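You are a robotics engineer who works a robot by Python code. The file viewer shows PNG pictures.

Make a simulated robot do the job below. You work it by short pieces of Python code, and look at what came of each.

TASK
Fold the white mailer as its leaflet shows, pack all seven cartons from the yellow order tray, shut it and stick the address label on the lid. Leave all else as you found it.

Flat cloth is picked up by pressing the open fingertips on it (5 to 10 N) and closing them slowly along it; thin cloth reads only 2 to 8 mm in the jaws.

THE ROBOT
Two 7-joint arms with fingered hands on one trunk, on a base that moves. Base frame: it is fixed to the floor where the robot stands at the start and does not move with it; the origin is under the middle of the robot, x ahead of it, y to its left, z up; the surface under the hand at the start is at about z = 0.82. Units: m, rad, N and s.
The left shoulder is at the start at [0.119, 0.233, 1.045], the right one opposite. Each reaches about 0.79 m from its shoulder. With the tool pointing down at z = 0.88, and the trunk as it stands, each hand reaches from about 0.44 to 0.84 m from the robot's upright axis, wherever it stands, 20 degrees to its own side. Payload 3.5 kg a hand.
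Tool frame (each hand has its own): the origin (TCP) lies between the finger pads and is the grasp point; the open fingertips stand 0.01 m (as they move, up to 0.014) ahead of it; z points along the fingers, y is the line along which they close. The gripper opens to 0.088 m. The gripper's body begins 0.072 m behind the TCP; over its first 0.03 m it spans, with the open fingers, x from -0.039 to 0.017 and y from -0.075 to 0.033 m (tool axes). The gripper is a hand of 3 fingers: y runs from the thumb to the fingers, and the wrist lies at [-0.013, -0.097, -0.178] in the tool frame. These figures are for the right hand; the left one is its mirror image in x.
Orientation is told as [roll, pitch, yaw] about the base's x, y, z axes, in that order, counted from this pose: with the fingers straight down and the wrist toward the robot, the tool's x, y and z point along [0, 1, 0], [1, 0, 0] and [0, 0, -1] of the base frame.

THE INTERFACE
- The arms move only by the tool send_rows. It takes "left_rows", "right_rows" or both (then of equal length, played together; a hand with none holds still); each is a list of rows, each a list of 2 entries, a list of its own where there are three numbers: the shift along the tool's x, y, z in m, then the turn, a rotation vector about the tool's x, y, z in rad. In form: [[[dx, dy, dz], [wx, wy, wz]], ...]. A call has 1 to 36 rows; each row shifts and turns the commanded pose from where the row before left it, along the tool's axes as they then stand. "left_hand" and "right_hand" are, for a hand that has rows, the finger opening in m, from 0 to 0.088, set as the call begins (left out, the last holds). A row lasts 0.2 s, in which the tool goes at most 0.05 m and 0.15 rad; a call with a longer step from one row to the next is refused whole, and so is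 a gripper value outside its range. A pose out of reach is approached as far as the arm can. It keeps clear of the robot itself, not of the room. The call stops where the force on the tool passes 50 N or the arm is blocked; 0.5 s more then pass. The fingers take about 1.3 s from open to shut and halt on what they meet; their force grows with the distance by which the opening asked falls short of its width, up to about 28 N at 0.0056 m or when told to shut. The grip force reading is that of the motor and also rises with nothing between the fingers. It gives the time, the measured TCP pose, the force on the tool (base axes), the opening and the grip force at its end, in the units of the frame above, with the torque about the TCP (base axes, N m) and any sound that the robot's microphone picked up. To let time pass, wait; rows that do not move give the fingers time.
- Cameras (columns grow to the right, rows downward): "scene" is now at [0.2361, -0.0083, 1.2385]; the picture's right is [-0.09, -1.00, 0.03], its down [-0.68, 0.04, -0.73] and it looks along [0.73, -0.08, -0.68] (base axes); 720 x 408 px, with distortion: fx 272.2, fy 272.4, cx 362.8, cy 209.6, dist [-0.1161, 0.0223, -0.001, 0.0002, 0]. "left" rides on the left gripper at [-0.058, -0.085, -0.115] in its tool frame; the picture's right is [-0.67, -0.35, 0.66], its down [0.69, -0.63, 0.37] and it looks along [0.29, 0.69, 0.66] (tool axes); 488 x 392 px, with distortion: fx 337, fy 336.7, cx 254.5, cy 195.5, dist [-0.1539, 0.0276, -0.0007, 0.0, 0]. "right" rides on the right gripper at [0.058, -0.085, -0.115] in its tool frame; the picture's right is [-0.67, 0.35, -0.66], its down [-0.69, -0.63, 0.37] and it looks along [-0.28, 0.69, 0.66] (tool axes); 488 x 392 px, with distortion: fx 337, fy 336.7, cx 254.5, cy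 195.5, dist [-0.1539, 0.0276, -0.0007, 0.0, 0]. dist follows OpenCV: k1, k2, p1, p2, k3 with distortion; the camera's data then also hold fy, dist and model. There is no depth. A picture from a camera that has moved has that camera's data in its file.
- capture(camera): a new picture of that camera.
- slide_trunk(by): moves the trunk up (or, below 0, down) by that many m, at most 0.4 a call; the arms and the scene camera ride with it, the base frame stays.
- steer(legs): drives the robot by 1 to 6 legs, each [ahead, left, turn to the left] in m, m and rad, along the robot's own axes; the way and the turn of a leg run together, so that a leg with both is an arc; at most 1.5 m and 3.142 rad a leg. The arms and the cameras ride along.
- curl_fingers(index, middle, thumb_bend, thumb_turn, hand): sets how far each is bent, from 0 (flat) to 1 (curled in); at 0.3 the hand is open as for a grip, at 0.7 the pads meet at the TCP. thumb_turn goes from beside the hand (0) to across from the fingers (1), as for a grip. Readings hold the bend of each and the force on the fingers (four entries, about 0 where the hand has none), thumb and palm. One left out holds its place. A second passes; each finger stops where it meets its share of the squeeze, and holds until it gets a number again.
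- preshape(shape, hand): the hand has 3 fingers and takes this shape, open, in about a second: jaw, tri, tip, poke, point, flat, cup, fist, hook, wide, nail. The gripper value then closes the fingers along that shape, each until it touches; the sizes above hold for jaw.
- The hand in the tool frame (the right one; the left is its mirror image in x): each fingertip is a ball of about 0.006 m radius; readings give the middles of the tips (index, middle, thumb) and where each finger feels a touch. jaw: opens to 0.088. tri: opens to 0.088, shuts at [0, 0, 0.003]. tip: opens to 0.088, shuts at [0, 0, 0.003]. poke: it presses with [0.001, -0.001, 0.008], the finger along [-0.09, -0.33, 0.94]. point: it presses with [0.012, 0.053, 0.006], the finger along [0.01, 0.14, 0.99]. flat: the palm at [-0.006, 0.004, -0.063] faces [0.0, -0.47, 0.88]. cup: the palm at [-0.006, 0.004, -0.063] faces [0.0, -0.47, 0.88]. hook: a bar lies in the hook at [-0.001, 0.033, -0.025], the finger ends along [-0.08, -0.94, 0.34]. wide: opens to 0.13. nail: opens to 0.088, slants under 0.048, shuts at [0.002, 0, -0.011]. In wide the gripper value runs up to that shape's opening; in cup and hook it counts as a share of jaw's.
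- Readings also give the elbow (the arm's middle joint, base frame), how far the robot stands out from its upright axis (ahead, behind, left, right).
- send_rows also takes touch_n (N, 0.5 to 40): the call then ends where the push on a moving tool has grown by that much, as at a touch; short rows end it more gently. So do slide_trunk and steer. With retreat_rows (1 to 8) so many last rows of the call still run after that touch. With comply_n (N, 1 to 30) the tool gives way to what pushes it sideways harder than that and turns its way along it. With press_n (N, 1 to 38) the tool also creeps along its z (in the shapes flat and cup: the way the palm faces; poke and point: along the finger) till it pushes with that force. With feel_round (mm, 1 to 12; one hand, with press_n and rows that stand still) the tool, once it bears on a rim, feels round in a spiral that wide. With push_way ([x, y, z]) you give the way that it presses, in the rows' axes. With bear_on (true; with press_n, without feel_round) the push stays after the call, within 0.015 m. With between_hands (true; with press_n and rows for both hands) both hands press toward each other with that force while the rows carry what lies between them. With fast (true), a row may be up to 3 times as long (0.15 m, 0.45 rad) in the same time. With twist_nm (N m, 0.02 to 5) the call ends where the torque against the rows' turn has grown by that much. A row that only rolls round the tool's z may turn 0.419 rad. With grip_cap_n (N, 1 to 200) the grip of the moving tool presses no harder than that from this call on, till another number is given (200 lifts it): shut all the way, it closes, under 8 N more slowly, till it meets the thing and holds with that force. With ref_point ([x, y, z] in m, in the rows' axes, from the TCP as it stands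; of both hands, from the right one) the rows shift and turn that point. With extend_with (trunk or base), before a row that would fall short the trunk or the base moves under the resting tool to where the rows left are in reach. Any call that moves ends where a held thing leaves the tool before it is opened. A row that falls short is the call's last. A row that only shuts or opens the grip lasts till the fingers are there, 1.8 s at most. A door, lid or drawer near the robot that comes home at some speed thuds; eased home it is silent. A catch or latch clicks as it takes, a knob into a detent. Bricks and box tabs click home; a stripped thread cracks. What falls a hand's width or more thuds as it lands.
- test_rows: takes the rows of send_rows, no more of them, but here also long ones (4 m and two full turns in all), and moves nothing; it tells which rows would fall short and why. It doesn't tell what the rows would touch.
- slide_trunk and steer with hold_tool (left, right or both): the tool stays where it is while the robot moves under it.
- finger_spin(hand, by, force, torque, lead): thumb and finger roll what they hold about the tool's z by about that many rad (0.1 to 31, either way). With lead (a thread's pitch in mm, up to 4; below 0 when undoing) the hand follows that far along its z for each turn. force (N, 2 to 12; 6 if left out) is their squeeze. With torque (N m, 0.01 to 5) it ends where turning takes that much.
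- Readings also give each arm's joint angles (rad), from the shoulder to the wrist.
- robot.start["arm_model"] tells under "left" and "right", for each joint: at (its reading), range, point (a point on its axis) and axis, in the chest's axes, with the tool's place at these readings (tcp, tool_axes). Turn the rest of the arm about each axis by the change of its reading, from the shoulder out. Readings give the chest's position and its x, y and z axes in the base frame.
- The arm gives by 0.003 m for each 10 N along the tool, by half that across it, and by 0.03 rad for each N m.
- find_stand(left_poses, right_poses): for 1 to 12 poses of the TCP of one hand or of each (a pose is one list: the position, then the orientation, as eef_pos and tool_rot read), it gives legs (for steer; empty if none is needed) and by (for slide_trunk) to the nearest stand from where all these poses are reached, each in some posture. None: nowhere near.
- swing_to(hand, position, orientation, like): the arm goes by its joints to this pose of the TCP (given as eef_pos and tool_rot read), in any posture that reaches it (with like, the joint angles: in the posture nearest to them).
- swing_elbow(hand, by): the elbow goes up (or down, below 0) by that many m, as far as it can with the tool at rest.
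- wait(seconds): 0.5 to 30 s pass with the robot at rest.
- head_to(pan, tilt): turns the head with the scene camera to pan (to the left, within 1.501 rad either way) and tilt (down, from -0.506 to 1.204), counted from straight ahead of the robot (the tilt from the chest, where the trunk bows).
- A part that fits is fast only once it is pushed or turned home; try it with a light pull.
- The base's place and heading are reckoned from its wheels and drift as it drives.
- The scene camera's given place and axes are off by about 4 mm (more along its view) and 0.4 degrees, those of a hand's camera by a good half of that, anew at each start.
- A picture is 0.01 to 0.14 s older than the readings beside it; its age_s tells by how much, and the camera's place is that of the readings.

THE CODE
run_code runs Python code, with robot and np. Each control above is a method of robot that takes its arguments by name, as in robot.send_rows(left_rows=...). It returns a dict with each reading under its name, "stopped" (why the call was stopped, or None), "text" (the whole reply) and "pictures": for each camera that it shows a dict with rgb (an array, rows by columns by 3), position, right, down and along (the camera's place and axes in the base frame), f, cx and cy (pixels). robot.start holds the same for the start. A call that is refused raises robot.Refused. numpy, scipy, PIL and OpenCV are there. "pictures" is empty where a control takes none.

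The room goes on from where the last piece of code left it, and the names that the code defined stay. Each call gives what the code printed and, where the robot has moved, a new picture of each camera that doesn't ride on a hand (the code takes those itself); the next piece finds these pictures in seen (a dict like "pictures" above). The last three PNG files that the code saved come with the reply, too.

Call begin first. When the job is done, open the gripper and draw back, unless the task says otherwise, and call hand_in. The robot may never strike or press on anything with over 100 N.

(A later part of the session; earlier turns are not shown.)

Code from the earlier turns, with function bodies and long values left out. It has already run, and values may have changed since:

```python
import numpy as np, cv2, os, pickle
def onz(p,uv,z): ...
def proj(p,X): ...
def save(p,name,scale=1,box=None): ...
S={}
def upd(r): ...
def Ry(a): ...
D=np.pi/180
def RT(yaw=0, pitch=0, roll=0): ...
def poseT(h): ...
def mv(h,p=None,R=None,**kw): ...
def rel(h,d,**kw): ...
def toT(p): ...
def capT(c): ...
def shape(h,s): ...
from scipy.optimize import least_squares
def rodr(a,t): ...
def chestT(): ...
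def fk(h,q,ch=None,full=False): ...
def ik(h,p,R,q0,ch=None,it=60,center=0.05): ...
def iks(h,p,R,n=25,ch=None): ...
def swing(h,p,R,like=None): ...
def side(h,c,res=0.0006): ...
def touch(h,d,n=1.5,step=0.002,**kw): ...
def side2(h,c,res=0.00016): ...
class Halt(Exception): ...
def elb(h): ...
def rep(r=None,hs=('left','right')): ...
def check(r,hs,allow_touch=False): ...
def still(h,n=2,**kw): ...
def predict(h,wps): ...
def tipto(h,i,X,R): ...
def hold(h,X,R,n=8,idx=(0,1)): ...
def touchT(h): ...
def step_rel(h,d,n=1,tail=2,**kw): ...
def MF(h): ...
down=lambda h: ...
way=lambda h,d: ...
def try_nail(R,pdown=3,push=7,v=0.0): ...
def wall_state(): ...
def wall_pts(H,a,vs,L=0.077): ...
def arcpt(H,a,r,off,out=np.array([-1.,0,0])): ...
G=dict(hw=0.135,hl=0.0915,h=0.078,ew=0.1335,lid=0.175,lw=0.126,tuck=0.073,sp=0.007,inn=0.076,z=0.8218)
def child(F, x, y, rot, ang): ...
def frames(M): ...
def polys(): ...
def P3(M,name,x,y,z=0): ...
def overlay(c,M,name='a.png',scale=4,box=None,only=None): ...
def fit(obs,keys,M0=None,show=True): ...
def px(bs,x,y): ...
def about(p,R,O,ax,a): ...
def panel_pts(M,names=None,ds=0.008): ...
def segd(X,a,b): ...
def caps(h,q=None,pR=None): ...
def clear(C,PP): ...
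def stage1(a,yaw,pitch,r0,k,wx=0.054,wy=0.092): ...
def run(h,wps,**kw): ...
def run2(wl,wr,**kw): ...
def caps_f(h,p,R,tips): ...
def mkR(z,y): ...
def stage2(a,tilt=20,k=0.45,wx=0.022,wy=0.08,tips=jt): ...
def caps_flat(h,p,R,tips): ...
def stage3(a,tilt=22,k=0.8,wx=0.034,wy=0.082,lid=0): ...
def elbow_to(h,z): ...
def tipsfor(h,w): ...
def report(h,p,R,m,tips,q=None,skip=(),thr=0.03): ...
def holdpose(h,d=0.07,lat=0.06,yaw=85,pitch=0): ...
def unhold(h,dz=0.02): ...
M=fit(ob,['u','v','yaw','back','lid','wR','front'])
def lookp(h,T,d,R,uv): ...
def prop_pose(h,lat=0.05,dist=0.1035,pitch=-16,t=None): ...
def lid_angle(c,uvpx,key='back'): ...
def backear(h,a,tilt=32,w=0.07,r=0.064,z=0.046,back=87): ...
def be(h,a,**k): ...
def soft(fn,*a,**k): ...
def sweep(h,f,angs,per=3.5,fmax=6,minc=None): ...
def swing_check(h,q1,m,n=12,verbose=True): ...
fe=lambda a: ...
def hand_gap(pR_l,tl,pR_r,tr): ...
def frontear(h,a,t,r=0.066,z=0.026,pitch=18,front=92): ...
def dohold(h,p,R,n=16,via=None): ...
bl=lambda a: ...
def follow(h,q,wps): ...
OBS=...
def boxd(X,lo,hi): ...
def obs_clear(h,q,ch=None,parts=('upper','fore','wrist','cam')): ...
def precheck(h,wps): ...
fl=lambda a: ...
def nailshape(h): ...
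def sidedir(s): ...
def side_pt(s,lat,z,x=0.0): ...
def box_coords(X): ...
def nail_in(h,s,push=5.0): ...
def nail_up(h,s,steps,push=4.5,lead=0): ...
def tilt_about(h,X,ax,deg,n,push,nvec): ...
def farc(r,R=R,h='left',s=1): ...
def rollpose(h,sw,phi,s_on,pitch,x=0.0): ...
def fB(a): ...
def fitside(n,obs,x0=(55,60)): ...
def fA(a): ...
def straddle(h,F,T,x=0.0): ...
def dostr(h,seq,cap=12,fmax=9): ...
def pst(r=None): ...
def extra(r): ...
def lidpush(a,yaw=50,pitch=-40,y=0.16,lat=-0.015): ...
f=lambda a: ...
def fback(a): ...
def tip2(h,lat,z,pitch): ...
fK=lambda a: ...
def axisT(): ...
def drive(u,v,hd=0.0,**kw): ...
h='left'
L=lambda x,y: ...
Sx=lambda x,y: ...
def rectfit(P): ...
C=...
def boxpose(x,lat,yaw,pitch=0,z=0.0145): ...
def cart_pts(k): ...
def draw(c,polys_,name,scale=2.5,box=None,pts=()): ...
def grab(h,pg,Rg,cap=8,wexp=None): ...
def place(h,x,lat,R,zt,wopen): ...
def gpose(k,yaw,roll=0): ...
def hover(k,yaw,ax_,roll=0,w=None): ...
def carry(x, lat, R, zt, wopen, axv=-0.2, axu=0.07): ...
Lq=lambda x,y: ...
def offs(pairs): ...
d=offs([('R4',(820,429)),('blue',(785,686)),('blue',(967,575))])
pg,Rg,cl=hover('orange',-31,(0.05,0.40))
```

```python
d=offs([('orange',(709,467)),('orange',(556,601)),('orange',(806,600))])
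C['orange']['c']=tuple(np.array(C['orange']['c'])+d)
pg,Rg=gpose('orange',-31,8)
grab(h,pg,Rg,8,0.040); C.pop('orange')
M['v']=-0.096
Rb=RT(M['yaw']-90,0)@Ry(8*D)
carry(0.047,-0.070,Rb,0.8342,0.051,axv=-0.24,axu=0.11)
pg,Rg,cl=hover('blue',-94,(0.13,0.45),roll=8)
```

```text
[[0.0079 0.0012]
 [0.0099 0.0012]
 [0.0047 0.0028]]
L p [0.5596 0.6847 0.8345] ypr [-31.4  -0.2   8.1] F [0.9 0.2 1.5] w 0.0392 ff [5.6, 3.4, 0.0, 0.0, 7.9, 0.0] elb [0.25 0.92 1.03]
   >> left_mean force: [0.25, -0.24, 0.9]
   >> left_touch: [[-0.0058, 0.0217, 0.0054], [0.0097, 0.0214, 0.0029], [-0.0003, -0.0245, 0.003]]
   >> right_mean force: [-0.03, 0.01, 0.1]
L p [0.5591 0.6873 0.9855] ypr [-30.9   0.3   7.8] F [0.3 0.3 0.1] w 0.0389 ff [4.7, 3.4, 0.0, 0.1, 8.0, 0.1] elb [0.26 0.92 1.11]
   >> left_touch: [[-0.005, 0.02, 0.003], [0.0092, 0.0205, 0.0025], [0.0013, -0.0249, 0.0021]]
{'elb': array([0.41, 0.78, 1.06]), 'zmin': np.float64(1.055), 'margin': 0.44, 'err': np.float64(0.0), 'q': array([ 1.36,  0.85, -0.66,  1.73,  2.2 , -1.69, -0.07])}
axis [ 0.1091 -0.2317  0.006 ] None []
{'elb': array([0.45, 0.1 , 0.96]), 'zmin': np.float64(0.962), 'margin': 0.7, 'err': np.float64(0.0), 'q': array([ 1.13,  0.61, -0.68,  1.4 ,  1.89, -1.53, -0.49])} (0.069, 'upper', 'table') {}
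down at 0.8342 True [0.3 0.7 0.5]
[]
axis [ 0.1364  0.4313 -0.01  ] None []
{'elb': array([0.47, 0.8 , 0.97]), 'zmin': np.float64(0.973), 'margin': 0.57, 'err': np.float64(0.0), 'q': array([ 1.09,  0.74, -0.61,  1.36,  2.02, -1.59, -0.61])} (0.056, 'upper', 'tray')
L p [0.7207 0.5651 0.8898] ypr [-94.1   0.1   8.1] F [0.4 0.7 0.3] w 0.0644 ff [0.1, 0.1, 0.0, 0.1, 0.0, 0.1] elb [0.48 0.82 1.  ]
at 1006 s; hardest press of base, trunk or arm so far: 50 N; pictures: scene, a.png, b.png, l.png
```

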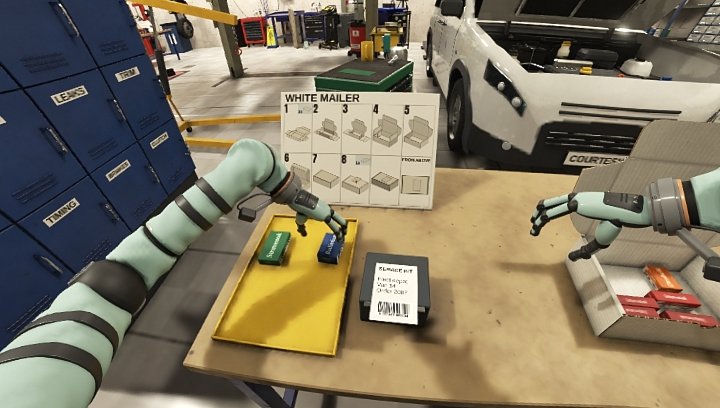

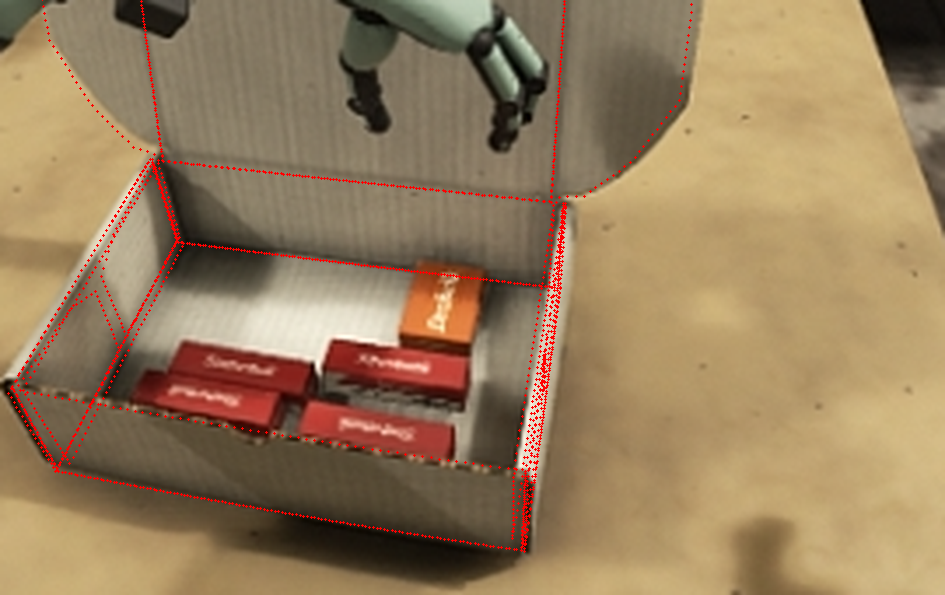

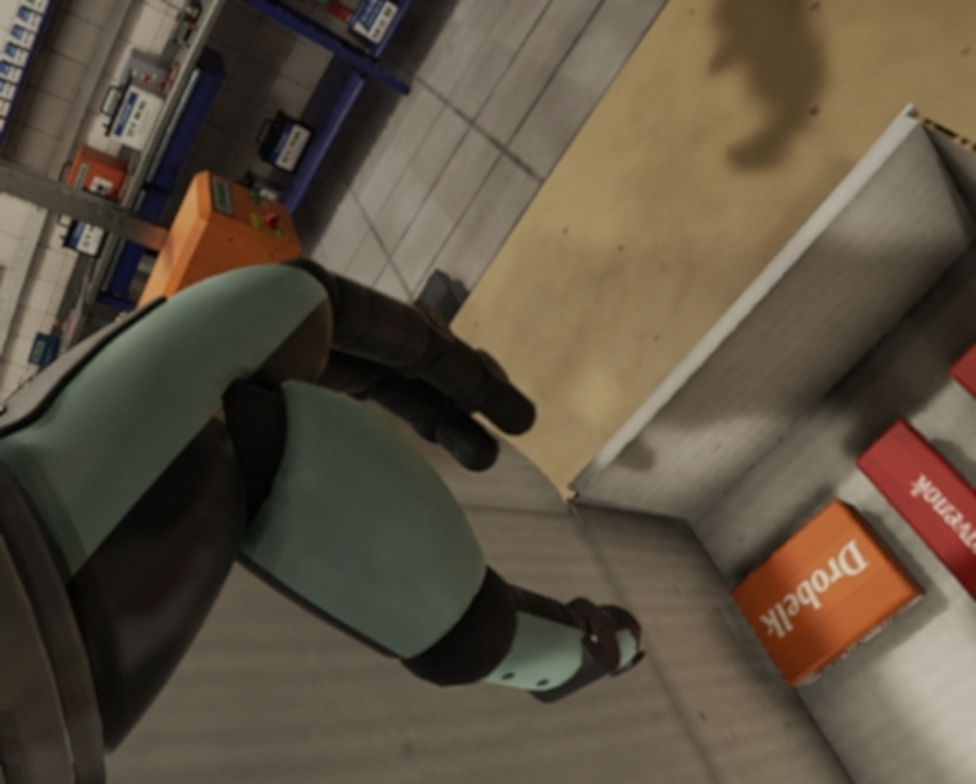

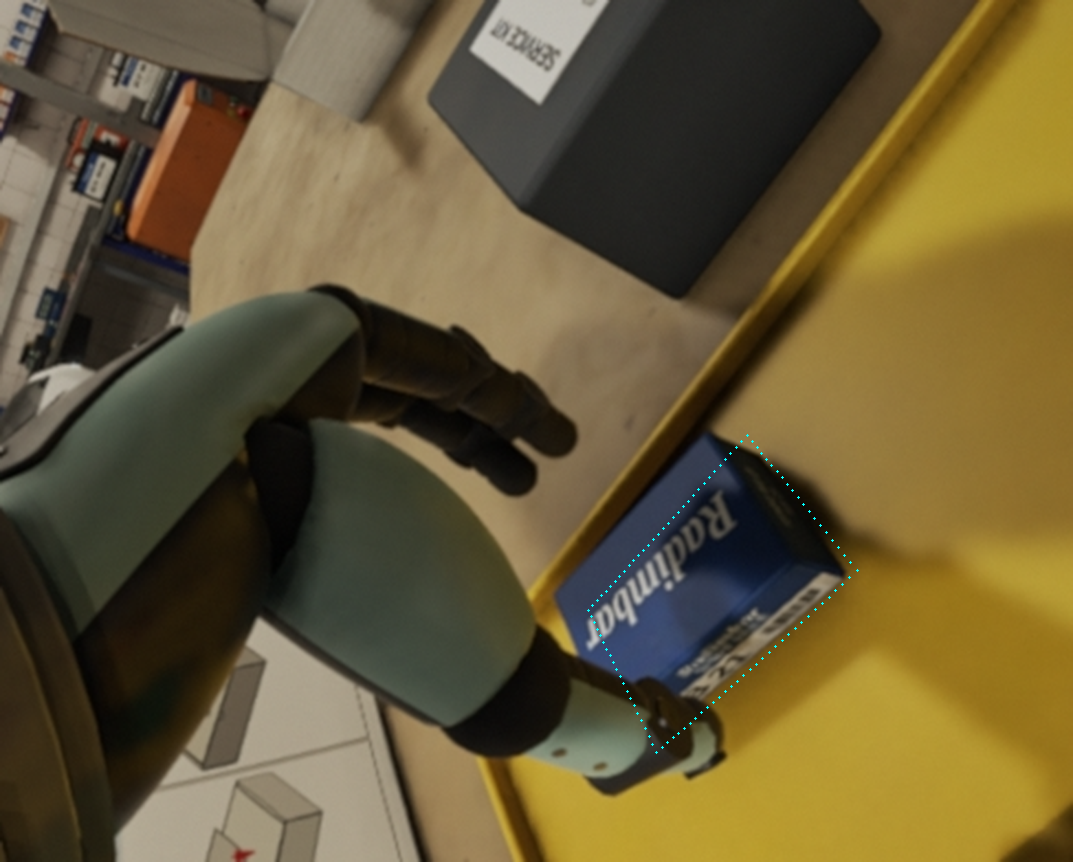

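```python
d=offs([('blue',(707,432)),('blue',(552,596)),('blue',(794,560))])
for k in C: C[k]['c']=tuple(np.array(C[k]['c'])+d)
pg,Rg=gpose('blue',-94,8); pg[2]=0.8405
mv(h,pg+[0,0,0.045],Rg,w=0.06,quiet=True)
grab(h,pg,Rg,8,0.043); C.pop('blue')
M['v']=-0.095
carry(0.049,-0.007,Rb,0.8392,0.053,axv=-0.18,axu=0.11)
pg,Rg,cl=hover('green',-89,(0.13,0.55),roll=8)
```

```text
[[ 0.0069 -0.0105]
 [ 0.0086 -0.0135]
 [ 0.0087 -0.0123]]
L p [0.7303 0.5517 0.8414] ypr [-94.3  -0.4   8. ] F [-0.5  0.1  0. ] w 0.0408 ff [4.8, 3.0, 0.0, 0.0, 7.8, 0.0] elb [0.47 0.8  0.98]
   >> left_mean force: [0.06, 0.01, -0.18]
   >> left_touch: [[-0.0044, 0.0213, 0.0032], [0.0105, 0.0237, 0.0026], [0.0003, -0.0228, 0.0014]]
   >> right_mean force: [-0.18, -0.1, 0.13]
L p [0.729  0.5536 0.9902] ypr [-94.1   0.2   8.3] F [-0.3  0.6 -0.9] w 0.0408 ff [4.9, 2.9, 0.0, 0.0, 7.7, 0.1] elb [0.5  0.8  1.07]
   >> left_touch: [[-0.0051, 0.0218, 0.0031], [0.0101, 0.0234, 0.0021], [-0.0002, -0.0232, 0.0017]]
{'elb': array([0.49, 0.82, 1.06]), 'zmin': np.float64(1.059), 'margin': 0.6, 'err': np.float64(0.0), 'q': array([ 1.36,  0.9 , -0.67,  1.75,  2.21, -1.66, -0.09])}
axis [ 0.1073 -0.1899 -0.012 ] None []
{'elb': array([0.45, 0.17, 0.97]), 'zmin': np.float64(0.971), 'margin': 0.67, 'err': np.float64(0.0), 'q': array([ 1.14,  0.67, -0.69,  1.4 ,  1.94, -1.52, -0.52])} (0.078, 'upper', 'table') {}
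down at 0.8404 True [0.3 0.1 0.8]
[]
axis [ 0.1287  0.5389 -0.001 ] None []
{'elb': array([0.46, 0.92, 0.98]), 'zmin': np.float64(0.977), 'margin': 0.62, 'err': np.float64(0.0), 'q': array([ 1.1 ,  0.76, -0.65,  1.36,  1.98, -1.51, -0.59])} (0.069, 'cam', 'tray')
L p [0.7184 0.6845 0.8855] ypr [-89.2   0.1   7.9] F [-0.8 -0.2  0.7] w 0.0685 ff [0.0, 0.1, 0.1, 0.0, 0.0, 0.1] elb [0.46 0.93 1.  ]
at 1033 s; hardest press of base, trunk or arm so far: 50 N; pictures: scene, a.png, b.png, l.png
```

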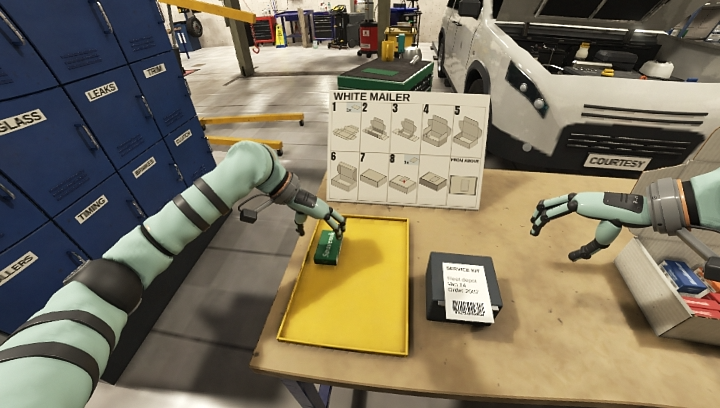

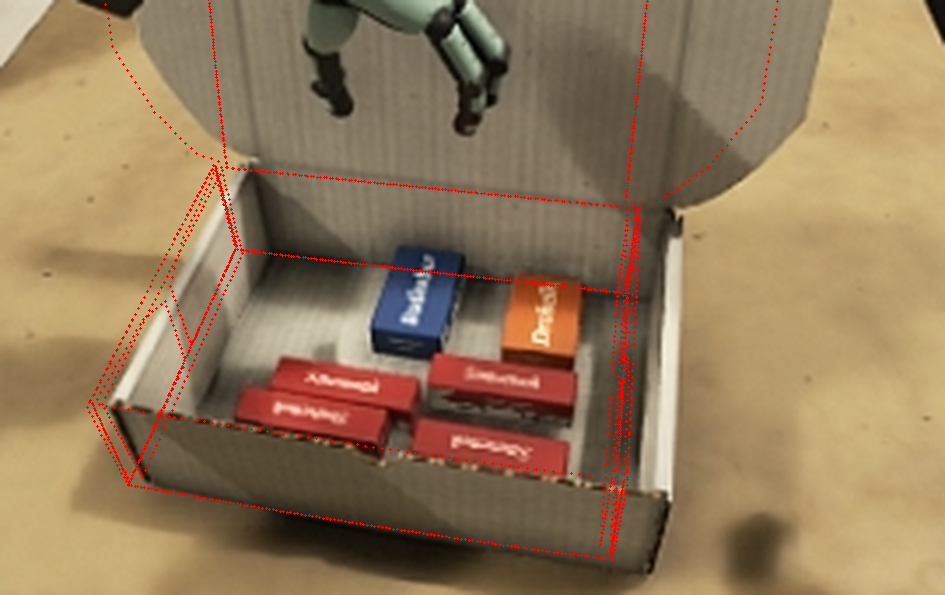

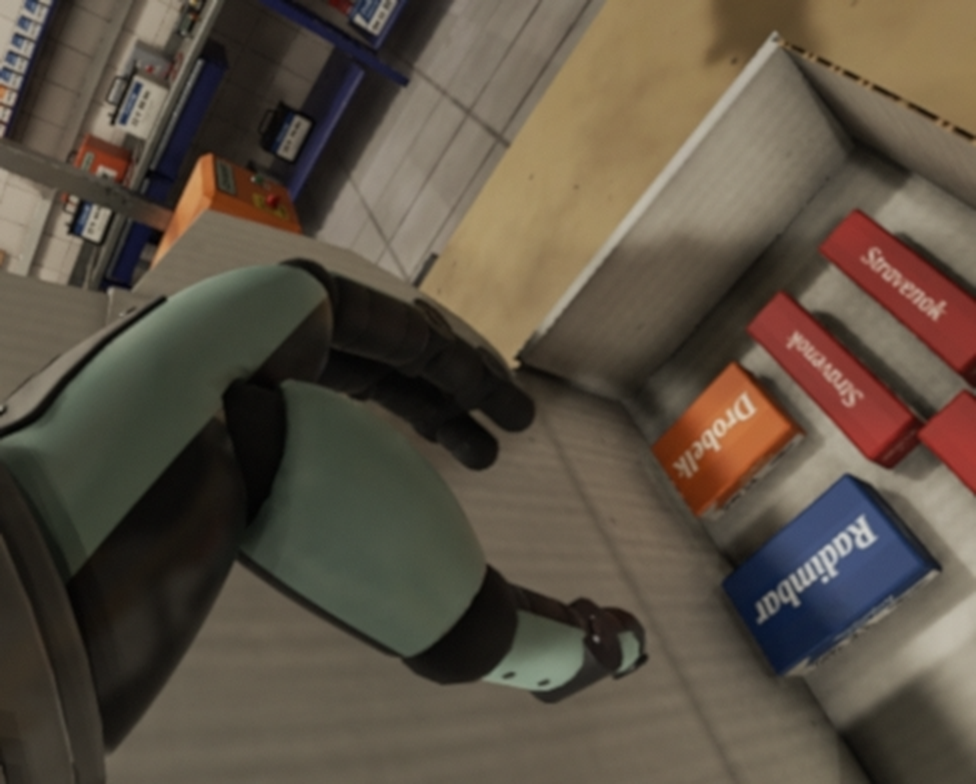

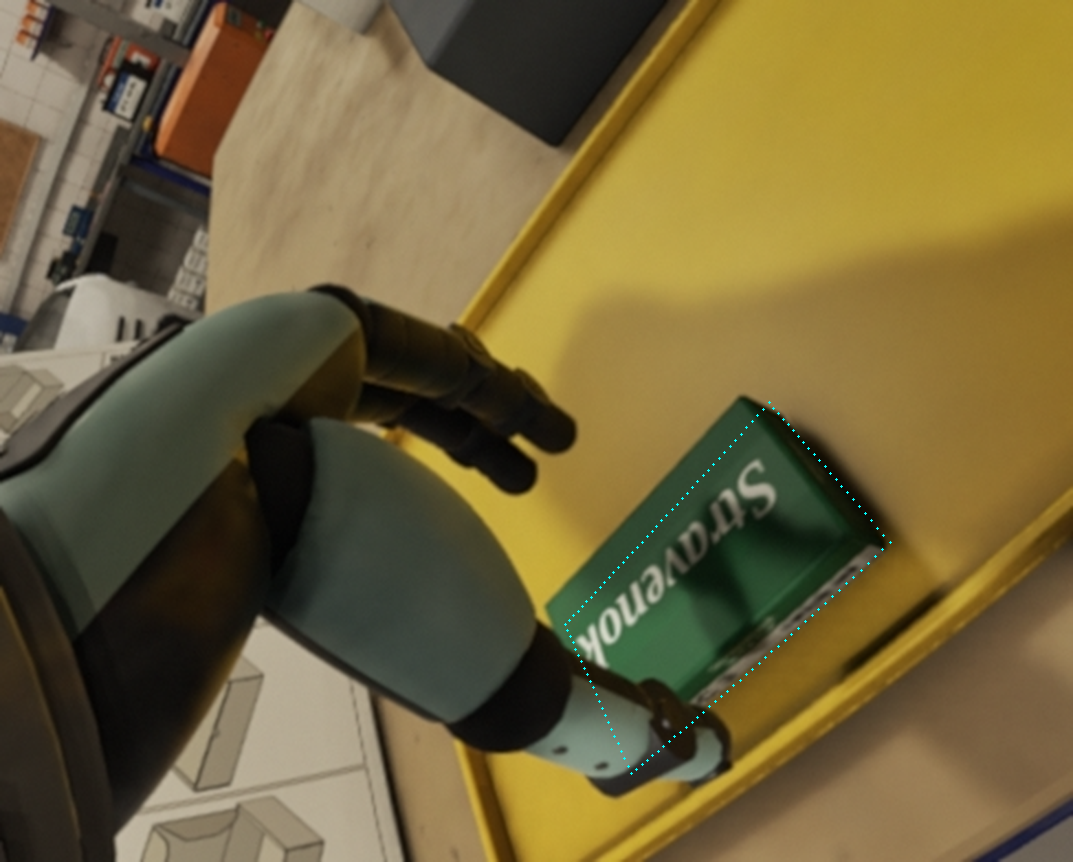

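```python
d=offs([('green',(741,394)),('green',(544,607)),('green',(853,540))])
for k in C: C[k]['c']=tuple(np.array(C[k]['c'])+d)
pg,Rg=gpose('green',-89,8); pg[2]=0.837
mv(h,pg+[0,0,0.045],Rg,w=0.06,quiet=True)
grab(h,pg,Rg,8,0.046); C.pop('green')
a=axisT(); mv(h,np.array([0.60-0.11+a[0],a[1]+0.12,1.0]),Rb,quiet=True)
drive(0.11,-0.15)
c=capT('scene'); cl=capT('left'); cr=capT('right'); M['v']=-0.110
bs=overlay(c,M,'a.png'); HB=overlay(cl,M,'b.png')
```

```text
[[ 0.004  -0.0082]
 [ 0.0047 -0.01  ]
 [ 0.0057 -0.006 ]]
L p [0.7237 0.674  0.8366] ypr [-88.8  -0.1   8.3] F [-0.3 -0.6  0. ] w 0.0449 ff [4.7, 2.9, 0.0, 0.0, 7.6, 0.0] elb [0.46 0.92 0.98]
   >> left_mean force: [-0.06, 0.12, 0.03]
   >> left_touch: [[-0.0045, 0.024, 0.0029], [0.01, 0.0243, 0.0029], [-0.0007, -0.0246, 0.0029]]
   >> right_mean force: [-0.03, 0.02, 0.04]
L p [0.7254 0.6724 0.9884] ypr [-89.2  -0.5   8. ] F [-0.2 -0.9  0.2] w 0.0449 ff [4.9, 2.7, 0.1, 0.0, 7.5, 0.1] elb [0.48 0.92 1.07]
   >> left_touch: [[-0.0049, 0.0243, 0.0027], [0.0101, 0.0236, 0.0029], [-0.0011, -0.026, 0.0033]]
axis [ 0.1033 -0.14   -0.004 ] None []
at 1045 s; hardest press of base, trunk or arm so far: 50 N; pictures: scene, a.png, b.png
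```

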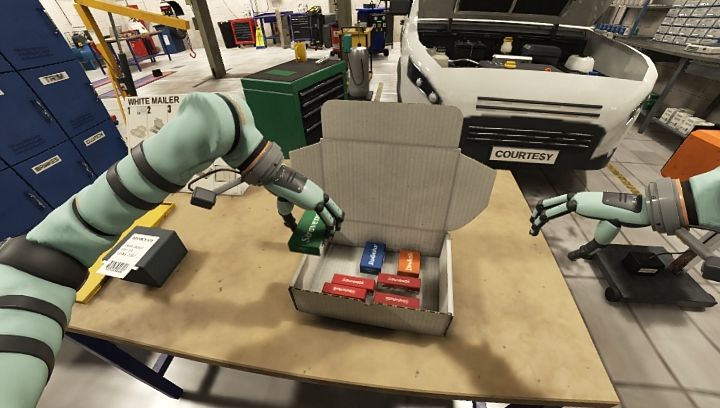

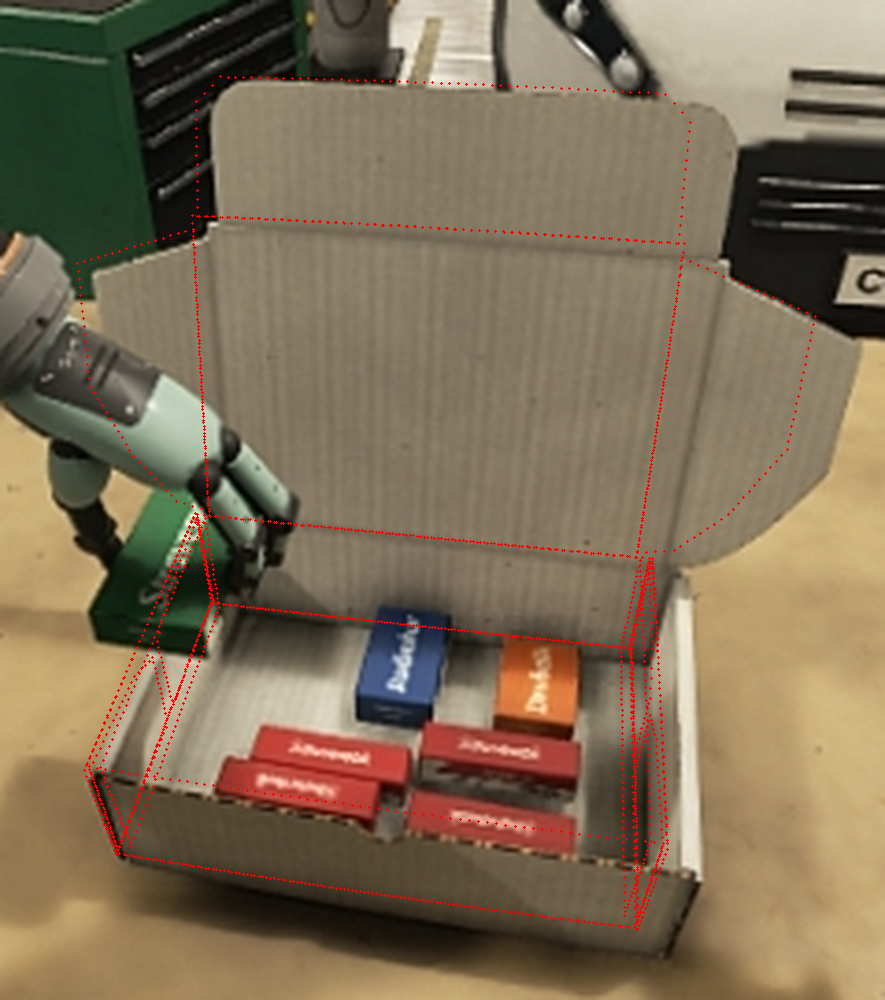

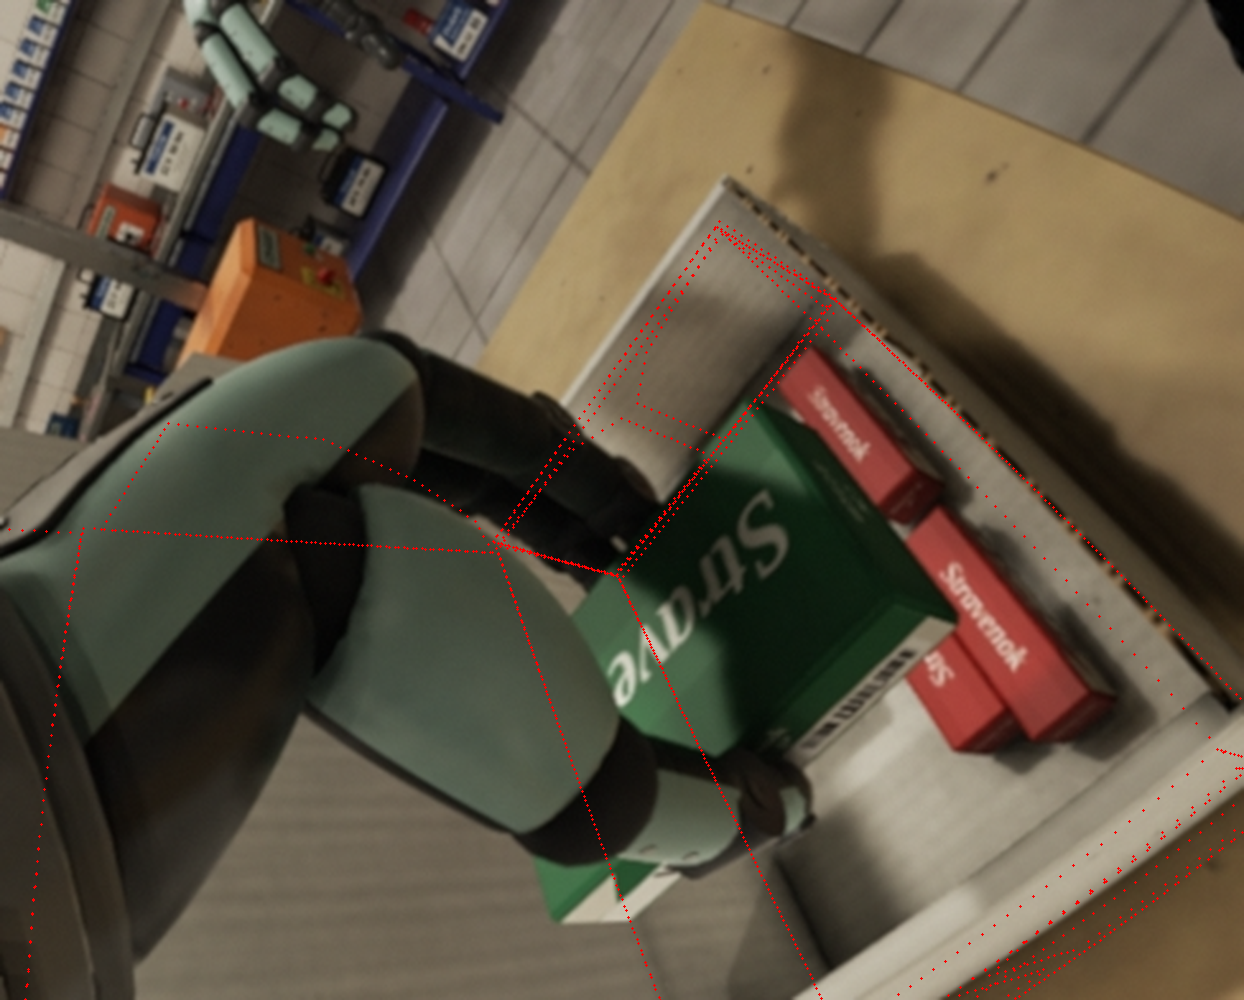

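```python
def boxfit(obs,keys=('u','v','yaw'),extra_=()):
    def mk(x):
        m=dict(M)
        for k,val in zip(keys,x): m[k]=val
        return m
    def res(x): return np.concatenate([proj(cc,P3(mk(x),pn,*xyz))-np.array(uv) for cc,pn,xyz,uv in obs])
    r=least_squares(res,[M[k] for k in keys],x_scale=[0.01 if k in 'uv' else 1 for k in keys]); print(dict(zip(keys,r.x.round(4))),res(r.x).round(1)); return mk(r.x)
obs=[(c,'base',(-0.0925,0.140,0.079),px(bs,88,772)),(c,'base',(-0.0925,-0.140,0.079),px(bs,703,876)),(c,'base',(-0.0925,0.138,-0.001),px(bs,120,858)),(c,'base',(-0.0925,-0.138,-0.001),px(bs,670,960)),
(c,'base',(0.0925,-0.140,0.079),px(bs,692,578)),(c,'lid',(0.179,0.128,0),px(bs,208,223)),(c,'lid',(0.179,-0.128,0),px(bs,729,262)),(cl,'base',(-0.0925,-0.140,0.079),px(HB,725,176))]
m=boxfit(obs,('u','v','yaw','lid'))
print('table edge',onz(c,[(70,331),(300,378),(500,399),(619,404)],0.8205))
print('printer top',onz(c,[(134,226),(175,232)],0.91))
M.update(m)
for nm,uv,z in(('blue',[(378,605),(450,615),(436,703),(355,695)],0.850),('R2',[(259,725),(410,745),(408,775),(252,754)],0.848),('R4',[(422,722),(580,742),(580,770),(420,752)],0.848),('orange',[(503,640),(578,648),(573,720),(495,712)],0.843)):
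    print(nm,np.array([box_coords(X) for X in onz(c,[px(bs,*q) for q in uv],z)])[:,:2].round(3).tolist())
print('left cam R2/R1 corners',[box_coords(X).round(3) for X in onz(cl,[px(HB,*q) for q in [(955,750),(1003,708),(1040,740),(1088,692),(935,505),(800,346)]],0.848)])
print('green in hand',[(X-poseT(h)[0]).round(4) for X in onz(cl,[px(HB,*q) for q in [(747,403),(893,598)]],poseT(h)[0][2]+0.010)])
```

```text
{'u': np.float64(0.627), 'v': np.float64(-0.122), 'yaw': np.float64(-6.3489), 'lid': np.float64(-10.534)} [ 0.3  1.1 -0.5  1.1  1.4  1.  -2.1 -0.2 -0.2 -0.4  1.2  0.3  0.3  0.8 -0.4  1.2]
table edge [[ 0.441   0.4846  0.8205]
 [ 0.4294 -0.0103  0.8205]
 [ 0.4205 -0.3305  0.8205]
 [ 0.4163 -0.5216  0.8205]]
printer top [[0.6607 0.439  0.91  ]
 [0.6523 0.3183 0.91  ]]
blue [[0.086, 0.038], [0.086, -0.006], [0.02, -0.008], [0.017, 0.037]]
R2 [[-0.012, 0.085], [-0.009, 0.001], [-0.028, -0.001], [-0.031, 0.083]]
R4 [[0.007, -0.003], [0.009, -0.089], [-0.009, -0.09], [-0.013, -0.005]]
orange [[0.078, -0.04], [0.08, -0.084], [0.027, -0.084], [0.025, -0.041]]
left cam R2/R1 corners [array([-0.014,  0.081,  0.026]), array([-0.035,  0.08 ,  0.026]), array([-0.039,  0.095,  0.026]), array([-0.06 ,  0.093,  0.026]), array([-0.059,  0.009,  0.026]), array([-0.058, -0.095,  0.026])]
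green in hand [array([-0.0434, -0.0175,  0.01  ]), array([-0.0395,  0.0284,  0.01  ])]
at 1045 s; hardest press of base, trunk or arm so far: 50 N; pictures: none, as the robot has not moved
```

```python
OBS.update({'printer':([0.51,0.33,0.82],[0.68,0.47,0.915]),'tray':([0.485,0.49,0.82],[0.84,0.735,0.84]),'leaflet':([0.885,0.30,0.82],[1.09,0.73,1.08]),'table':([0.414,-0.525,0.77],[1.113,0.76,0.8205])})
Rb=RT(M['yaw']-90,0)@Ry(8*D)
p=P3(M,'base',0.037,0.077,0); p[2]=0.8357
pr=predict(h,[(p+[0,0,0.13],Rb),(p,Rb)]); print(pr,obs_clear(h,pr['q']),report(h,p,Rb,M,tipsfor(h,0.046),pr['q'],skip=('base',),thr=0.015))
run(h,[(p+[0,0,0.14],Rb),(p+[0,0,0.05],Rb)],step=0.03,quiet=True)
r=mv(h,p+[0,0,0.003],Rb,step=0.004,touch_n=2.5); 
if not r['stopped']:
    soft(rel,h,-sidedir(1)*0.011,step=0.003,quiet=True)
    r=rel(h,[0,0,-0.007],step=0.003,touch_n=2)
save(capT('left'),'l.png',2); c=capT('scene'); save(c,'s.png',5,(270,190,470,350))
```

```text
{'elb': array([0.44, 0.22, 0.97]), 'zmin': np.float64(0.973), 'margin': 0.6, 'err': np.float64(0.0), 'q': array([ 1.12,  0.7 , -0.69,  1.41,  1.99, -1.53, -0.58])} (0.072, 'upper', 'printer') {'flange': (0.013, 'pL'), 'thb': (0.005, 'iL'), 'tht': (0.011, 'iL')}
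STOP: stopped in row 13 (left hand): the force on the tool changed by as much as was asked; the commanded pose now lies on the row's line, as far 
L p [ 0.6701 -0.0493  0.8469] ypr [-96.2  -0.1   8. ] F [-0.1 -0.4 -0.7] w 0.0438 ff [5.0, 3.1, 0.0, 0.0, 7.9, 0.0] elb [0.44 0.22 0.98]
   >> left_touch: [[-0.0052, 0.023, 0.0033], [0.0089, 0.0242, 0.0034], [-0.0008, -0.0268, 0.0023]]
at 1050 s; hardest press of base, trunk or arm so far: 50 N; pictures: scene, l.png, s.png
```

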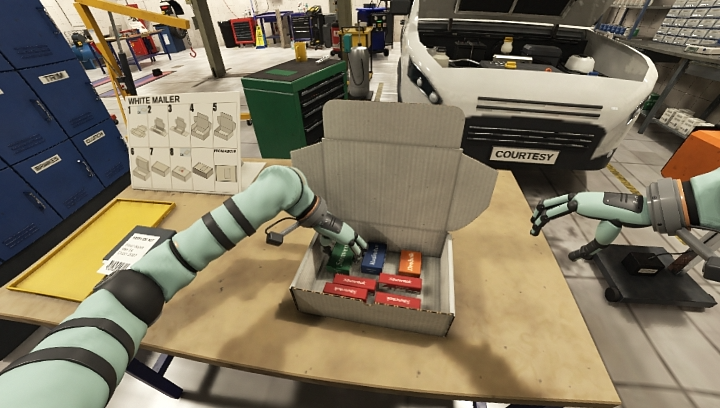

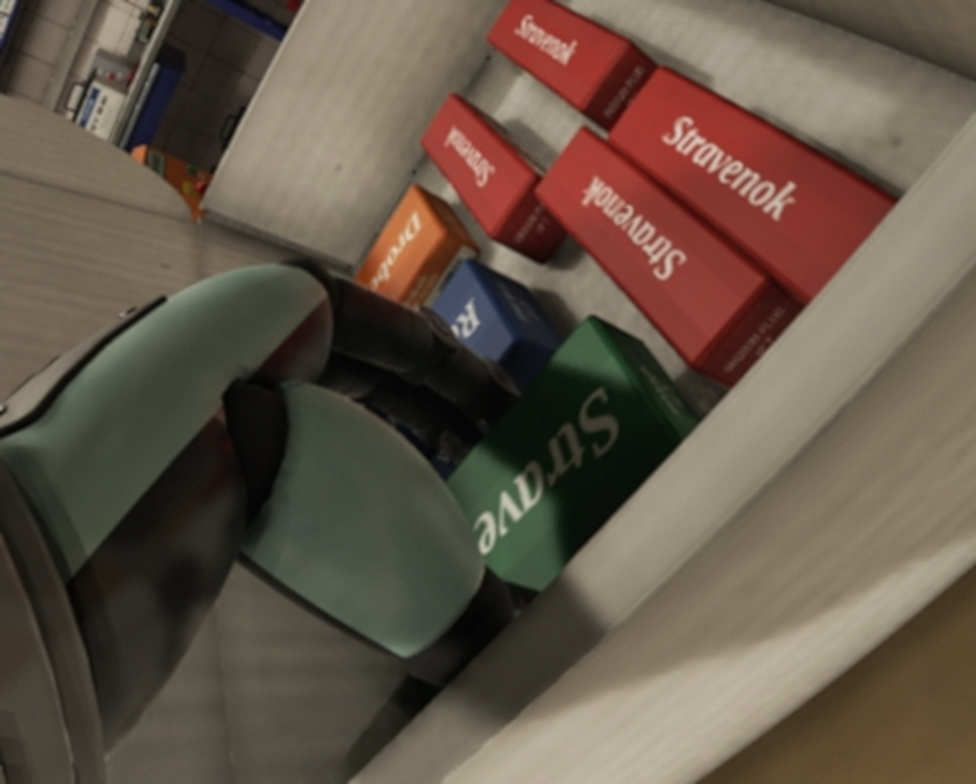

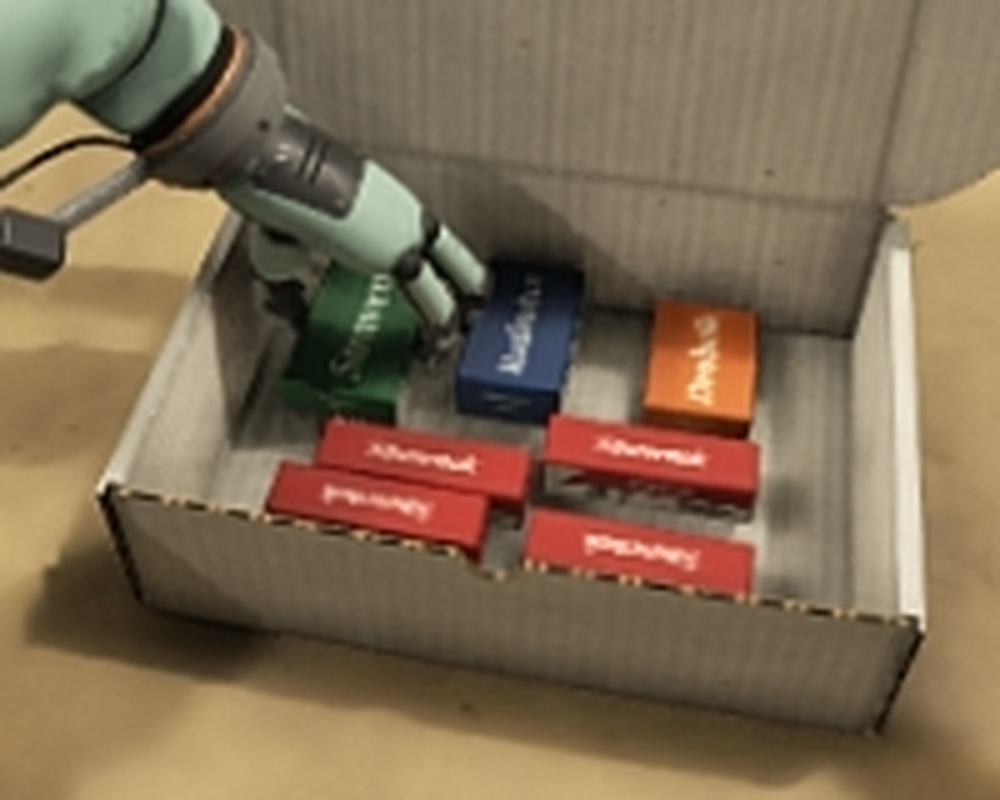

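```python
soft(rel,h,-sidedir(1)*0.011,step=0.003)
soft(rel,h,sidedir(1)*0.003,step=0.003,quiet=True)
r=rel(h,[0,0,-0.015],step=0.003,touch_n=2.5)
if poseT(h)[0][2]<0.839:
    r=soft(still,h,4,left_hand=0.055); pp=poseT(h)[0]; soft(mv,h,pp+[0,0,0.03],Rb,step=0.01,quiet=True); mv(h,pp+[-0.02,0,0.15],Rb,quiet=True)
save(capT('left'),'l.png',2); c=capT('scene'); save(c,'s.png',5,(270,190,470,350))
```

```text
L p [ 0.6714 -0.0604  0.8477] ypr [-96.6   0.    8. ] F [1.  1.  1.3] w 0.0438 ff [4.8, 4.6, 0.1, 0.0, 7.9, 0.1] elb [0.45 0.22 0.98]
   >> left_touch: [[-0.0044, 0.0239, 0.0025], [0.0097, 0.0262, 0.003], [-0.0006, -0.0259, 0.0015]]
STOP: stopped in row 3 (left hand): the force on the tool changed by as much as was asked; the commanded pose now lies on the row's line, as far a
L p [ 0.6692 -0.059   0.8467] ypr [-96.6   0.    7.8] F [-0.2 -0.4 -0.5] w 0.044 ff [4.9, 2.8, 0.1, 0.0, 7.8, 0.0] elb [0.45 0.22 0.98]
   >> left_touch: [[-0.0056, 0.0227, 0.0027], [0.0092, 0.025, 0.0029], [-0.002, -0.0261, 0.0021]]
at 1052 s; hardest press of base, trunk or arm so far: 50 N; pictures: scene, l.png, s.png
```

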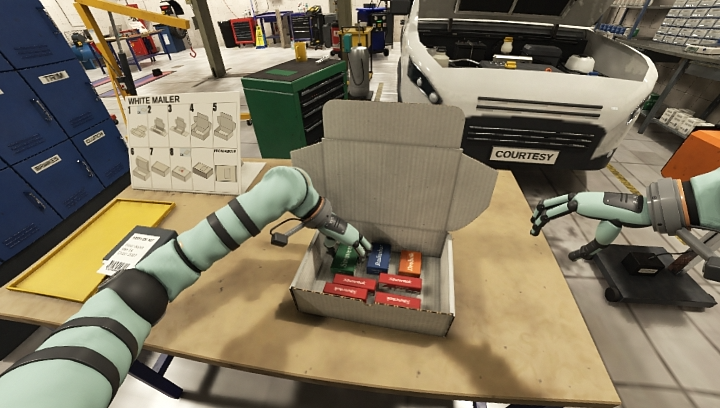

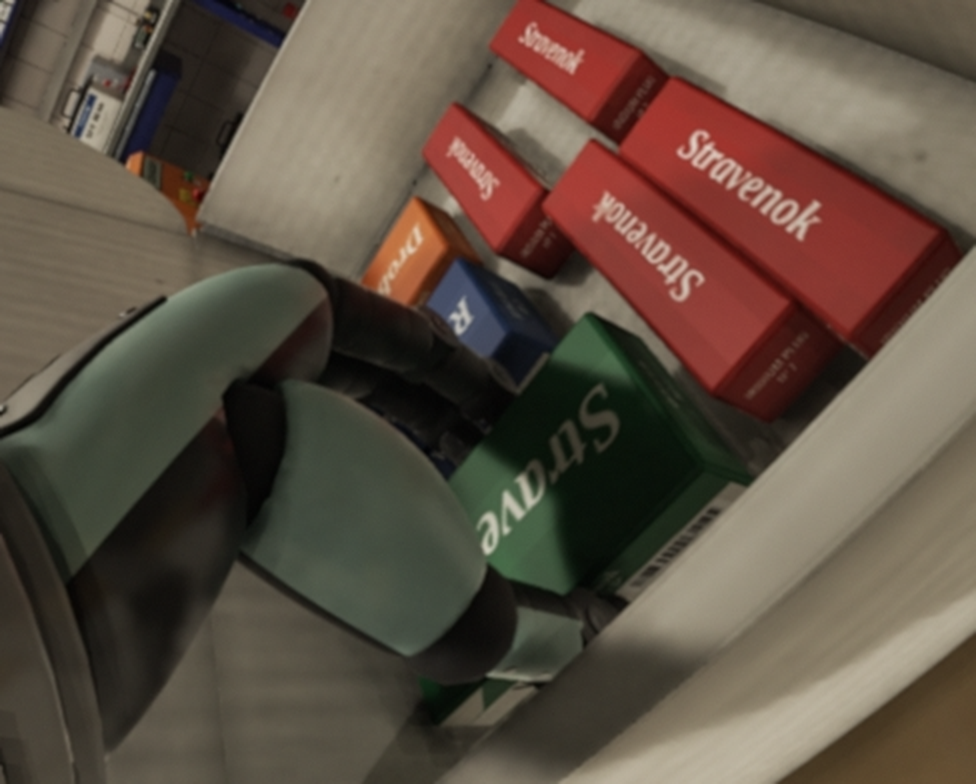

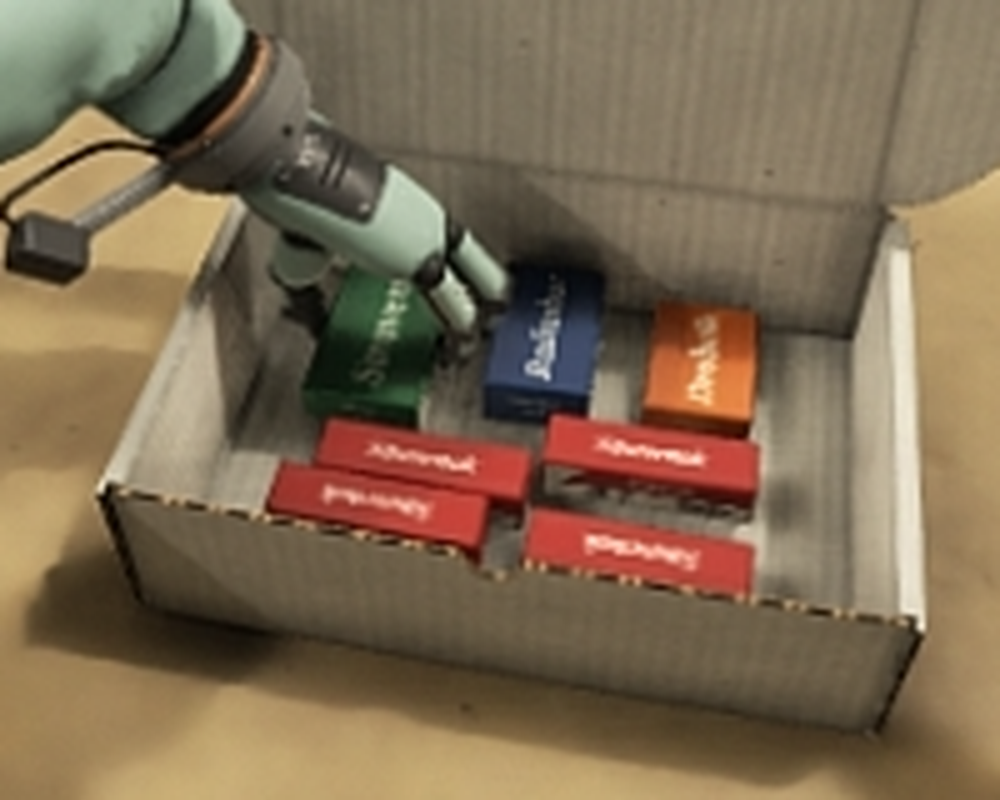

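```python
soft(rel,h,sidedir(1)*0.006,step=0.003,quiet=True)
r=rel(h,[0,0,-0.015],step=0.003,touch_n=2.5)
if poseT(h)[0][2]<0.8395:
    r=soft(still,h,4,left_hand=0.054); pp=poseT(h)[0]; soft(mv,h,pp+[0,0,0.03],Rb,step=0.01,quiet=True); mv(h,pp+[-0.02,0,0.15],Rb,quiet=True)
save(capT('left'),'l.png',2); c=capT('scene'); save(c,'s.png',5,(270,190,470,350))
```

```text
STOP: stopped in row 6 (left hand): the force on the tool changed by as much as was asked; the commanded pose now lies on the row's line, as far a
L p [ 0.6708 -0.051   0.8359] ypr [-96.6   0.    7.8] F [-0.2 -0.2  0.1] w 0.044 ff [5.2, 2.2, 0.0, 0.1, 7.4, 0.1] elb [0.44 0.22 0.97]
   >> left_touch: [[-0.0049, 0.0231, 0.0025], [0.0098, 0.024, 0.0031], [0.0005, -0.0257, 0.0025]]
at 1059 s; hardest press of base, trunk or arm so far: 50 N; pictures: scene, l.png, s.png
```

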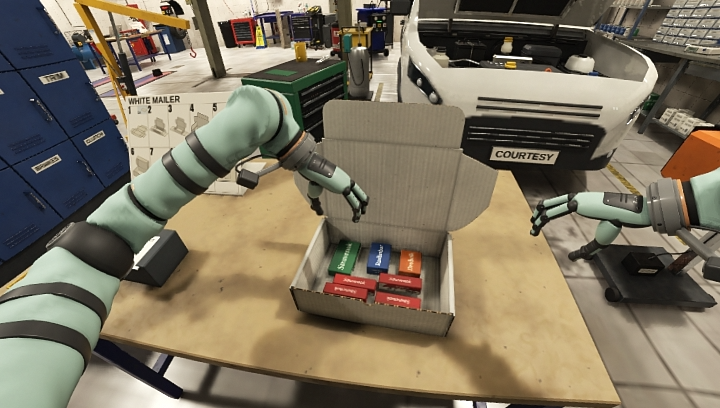

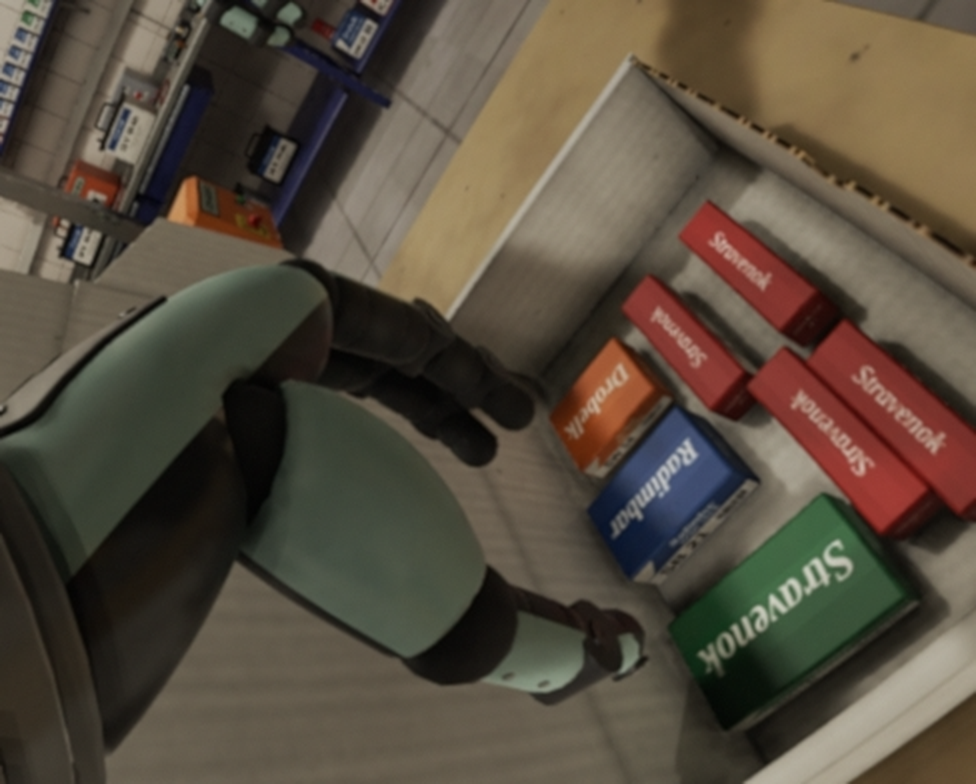

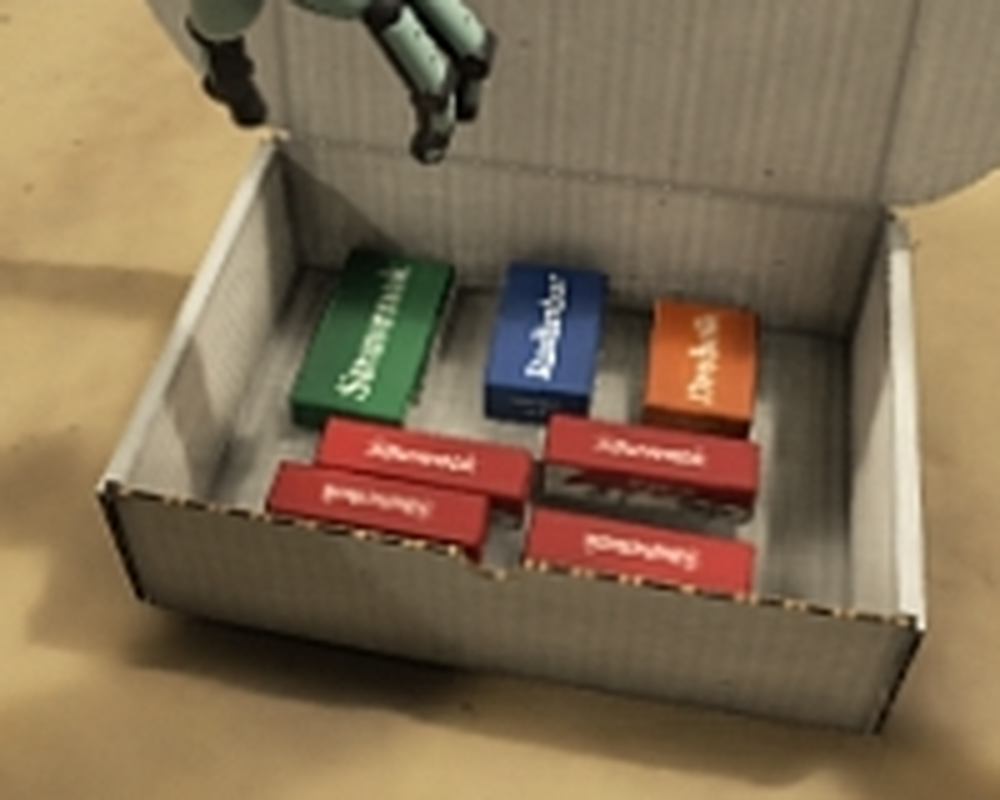

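```python
G.update(hw=0.137,lw=0.127)
mv('left',np.array([0.58,0.09,1.02]),RT(-75,-15),quiet=True)
upd(robot.head_to(pan=0.0,tilt=0.5))
r=upd(robot.slide_trunk(by=0.08)); print(chestT(),extra(r))
drive(0.10,-0.065,-6.3)
c=capT('scene'); cl=capT('left'); cr=capT('right')
bs=overlay(c,M,'a.png'); HB=overlay(cl,M,'b.png'); overlay(cr,M,'c.png'); rep()
```

```text
(array([ 0.1087, -0.1422,  1.1791]), array([[ 0.9941,  0.0025,  0.108 ],
       [-0.0024,  1.    , -0.0004],
       [-0.108 ,  0.0001,  0.9942]])) []
axis [ 0.1077 -0.0664 -0.112 ] None []
L p [0.6054 0.1167 1.0996] ypr [-81.3 -15.3   0.1] F [ 0.1 -0.6  1.2] w 0.0536 ff [0.1, 0.0, 0.0, 0.0, 0.1, 0.0] elb [0.37 0.41 1.14]
R p [ 0.5463 -0.353   1.1005] ypr [ 49.  -15.    0.3] F [0.  0.2 0.4] w 0.0482 ff [0.1, 0.0, 0.0, 0.0, 0.0, 0.0] elb [ 0.21 -0.6   1.19]
at 1065 s; hardest press of base, trunk or arm so far: 50 N; pictures: scene, a.png, b.png, c.png
```

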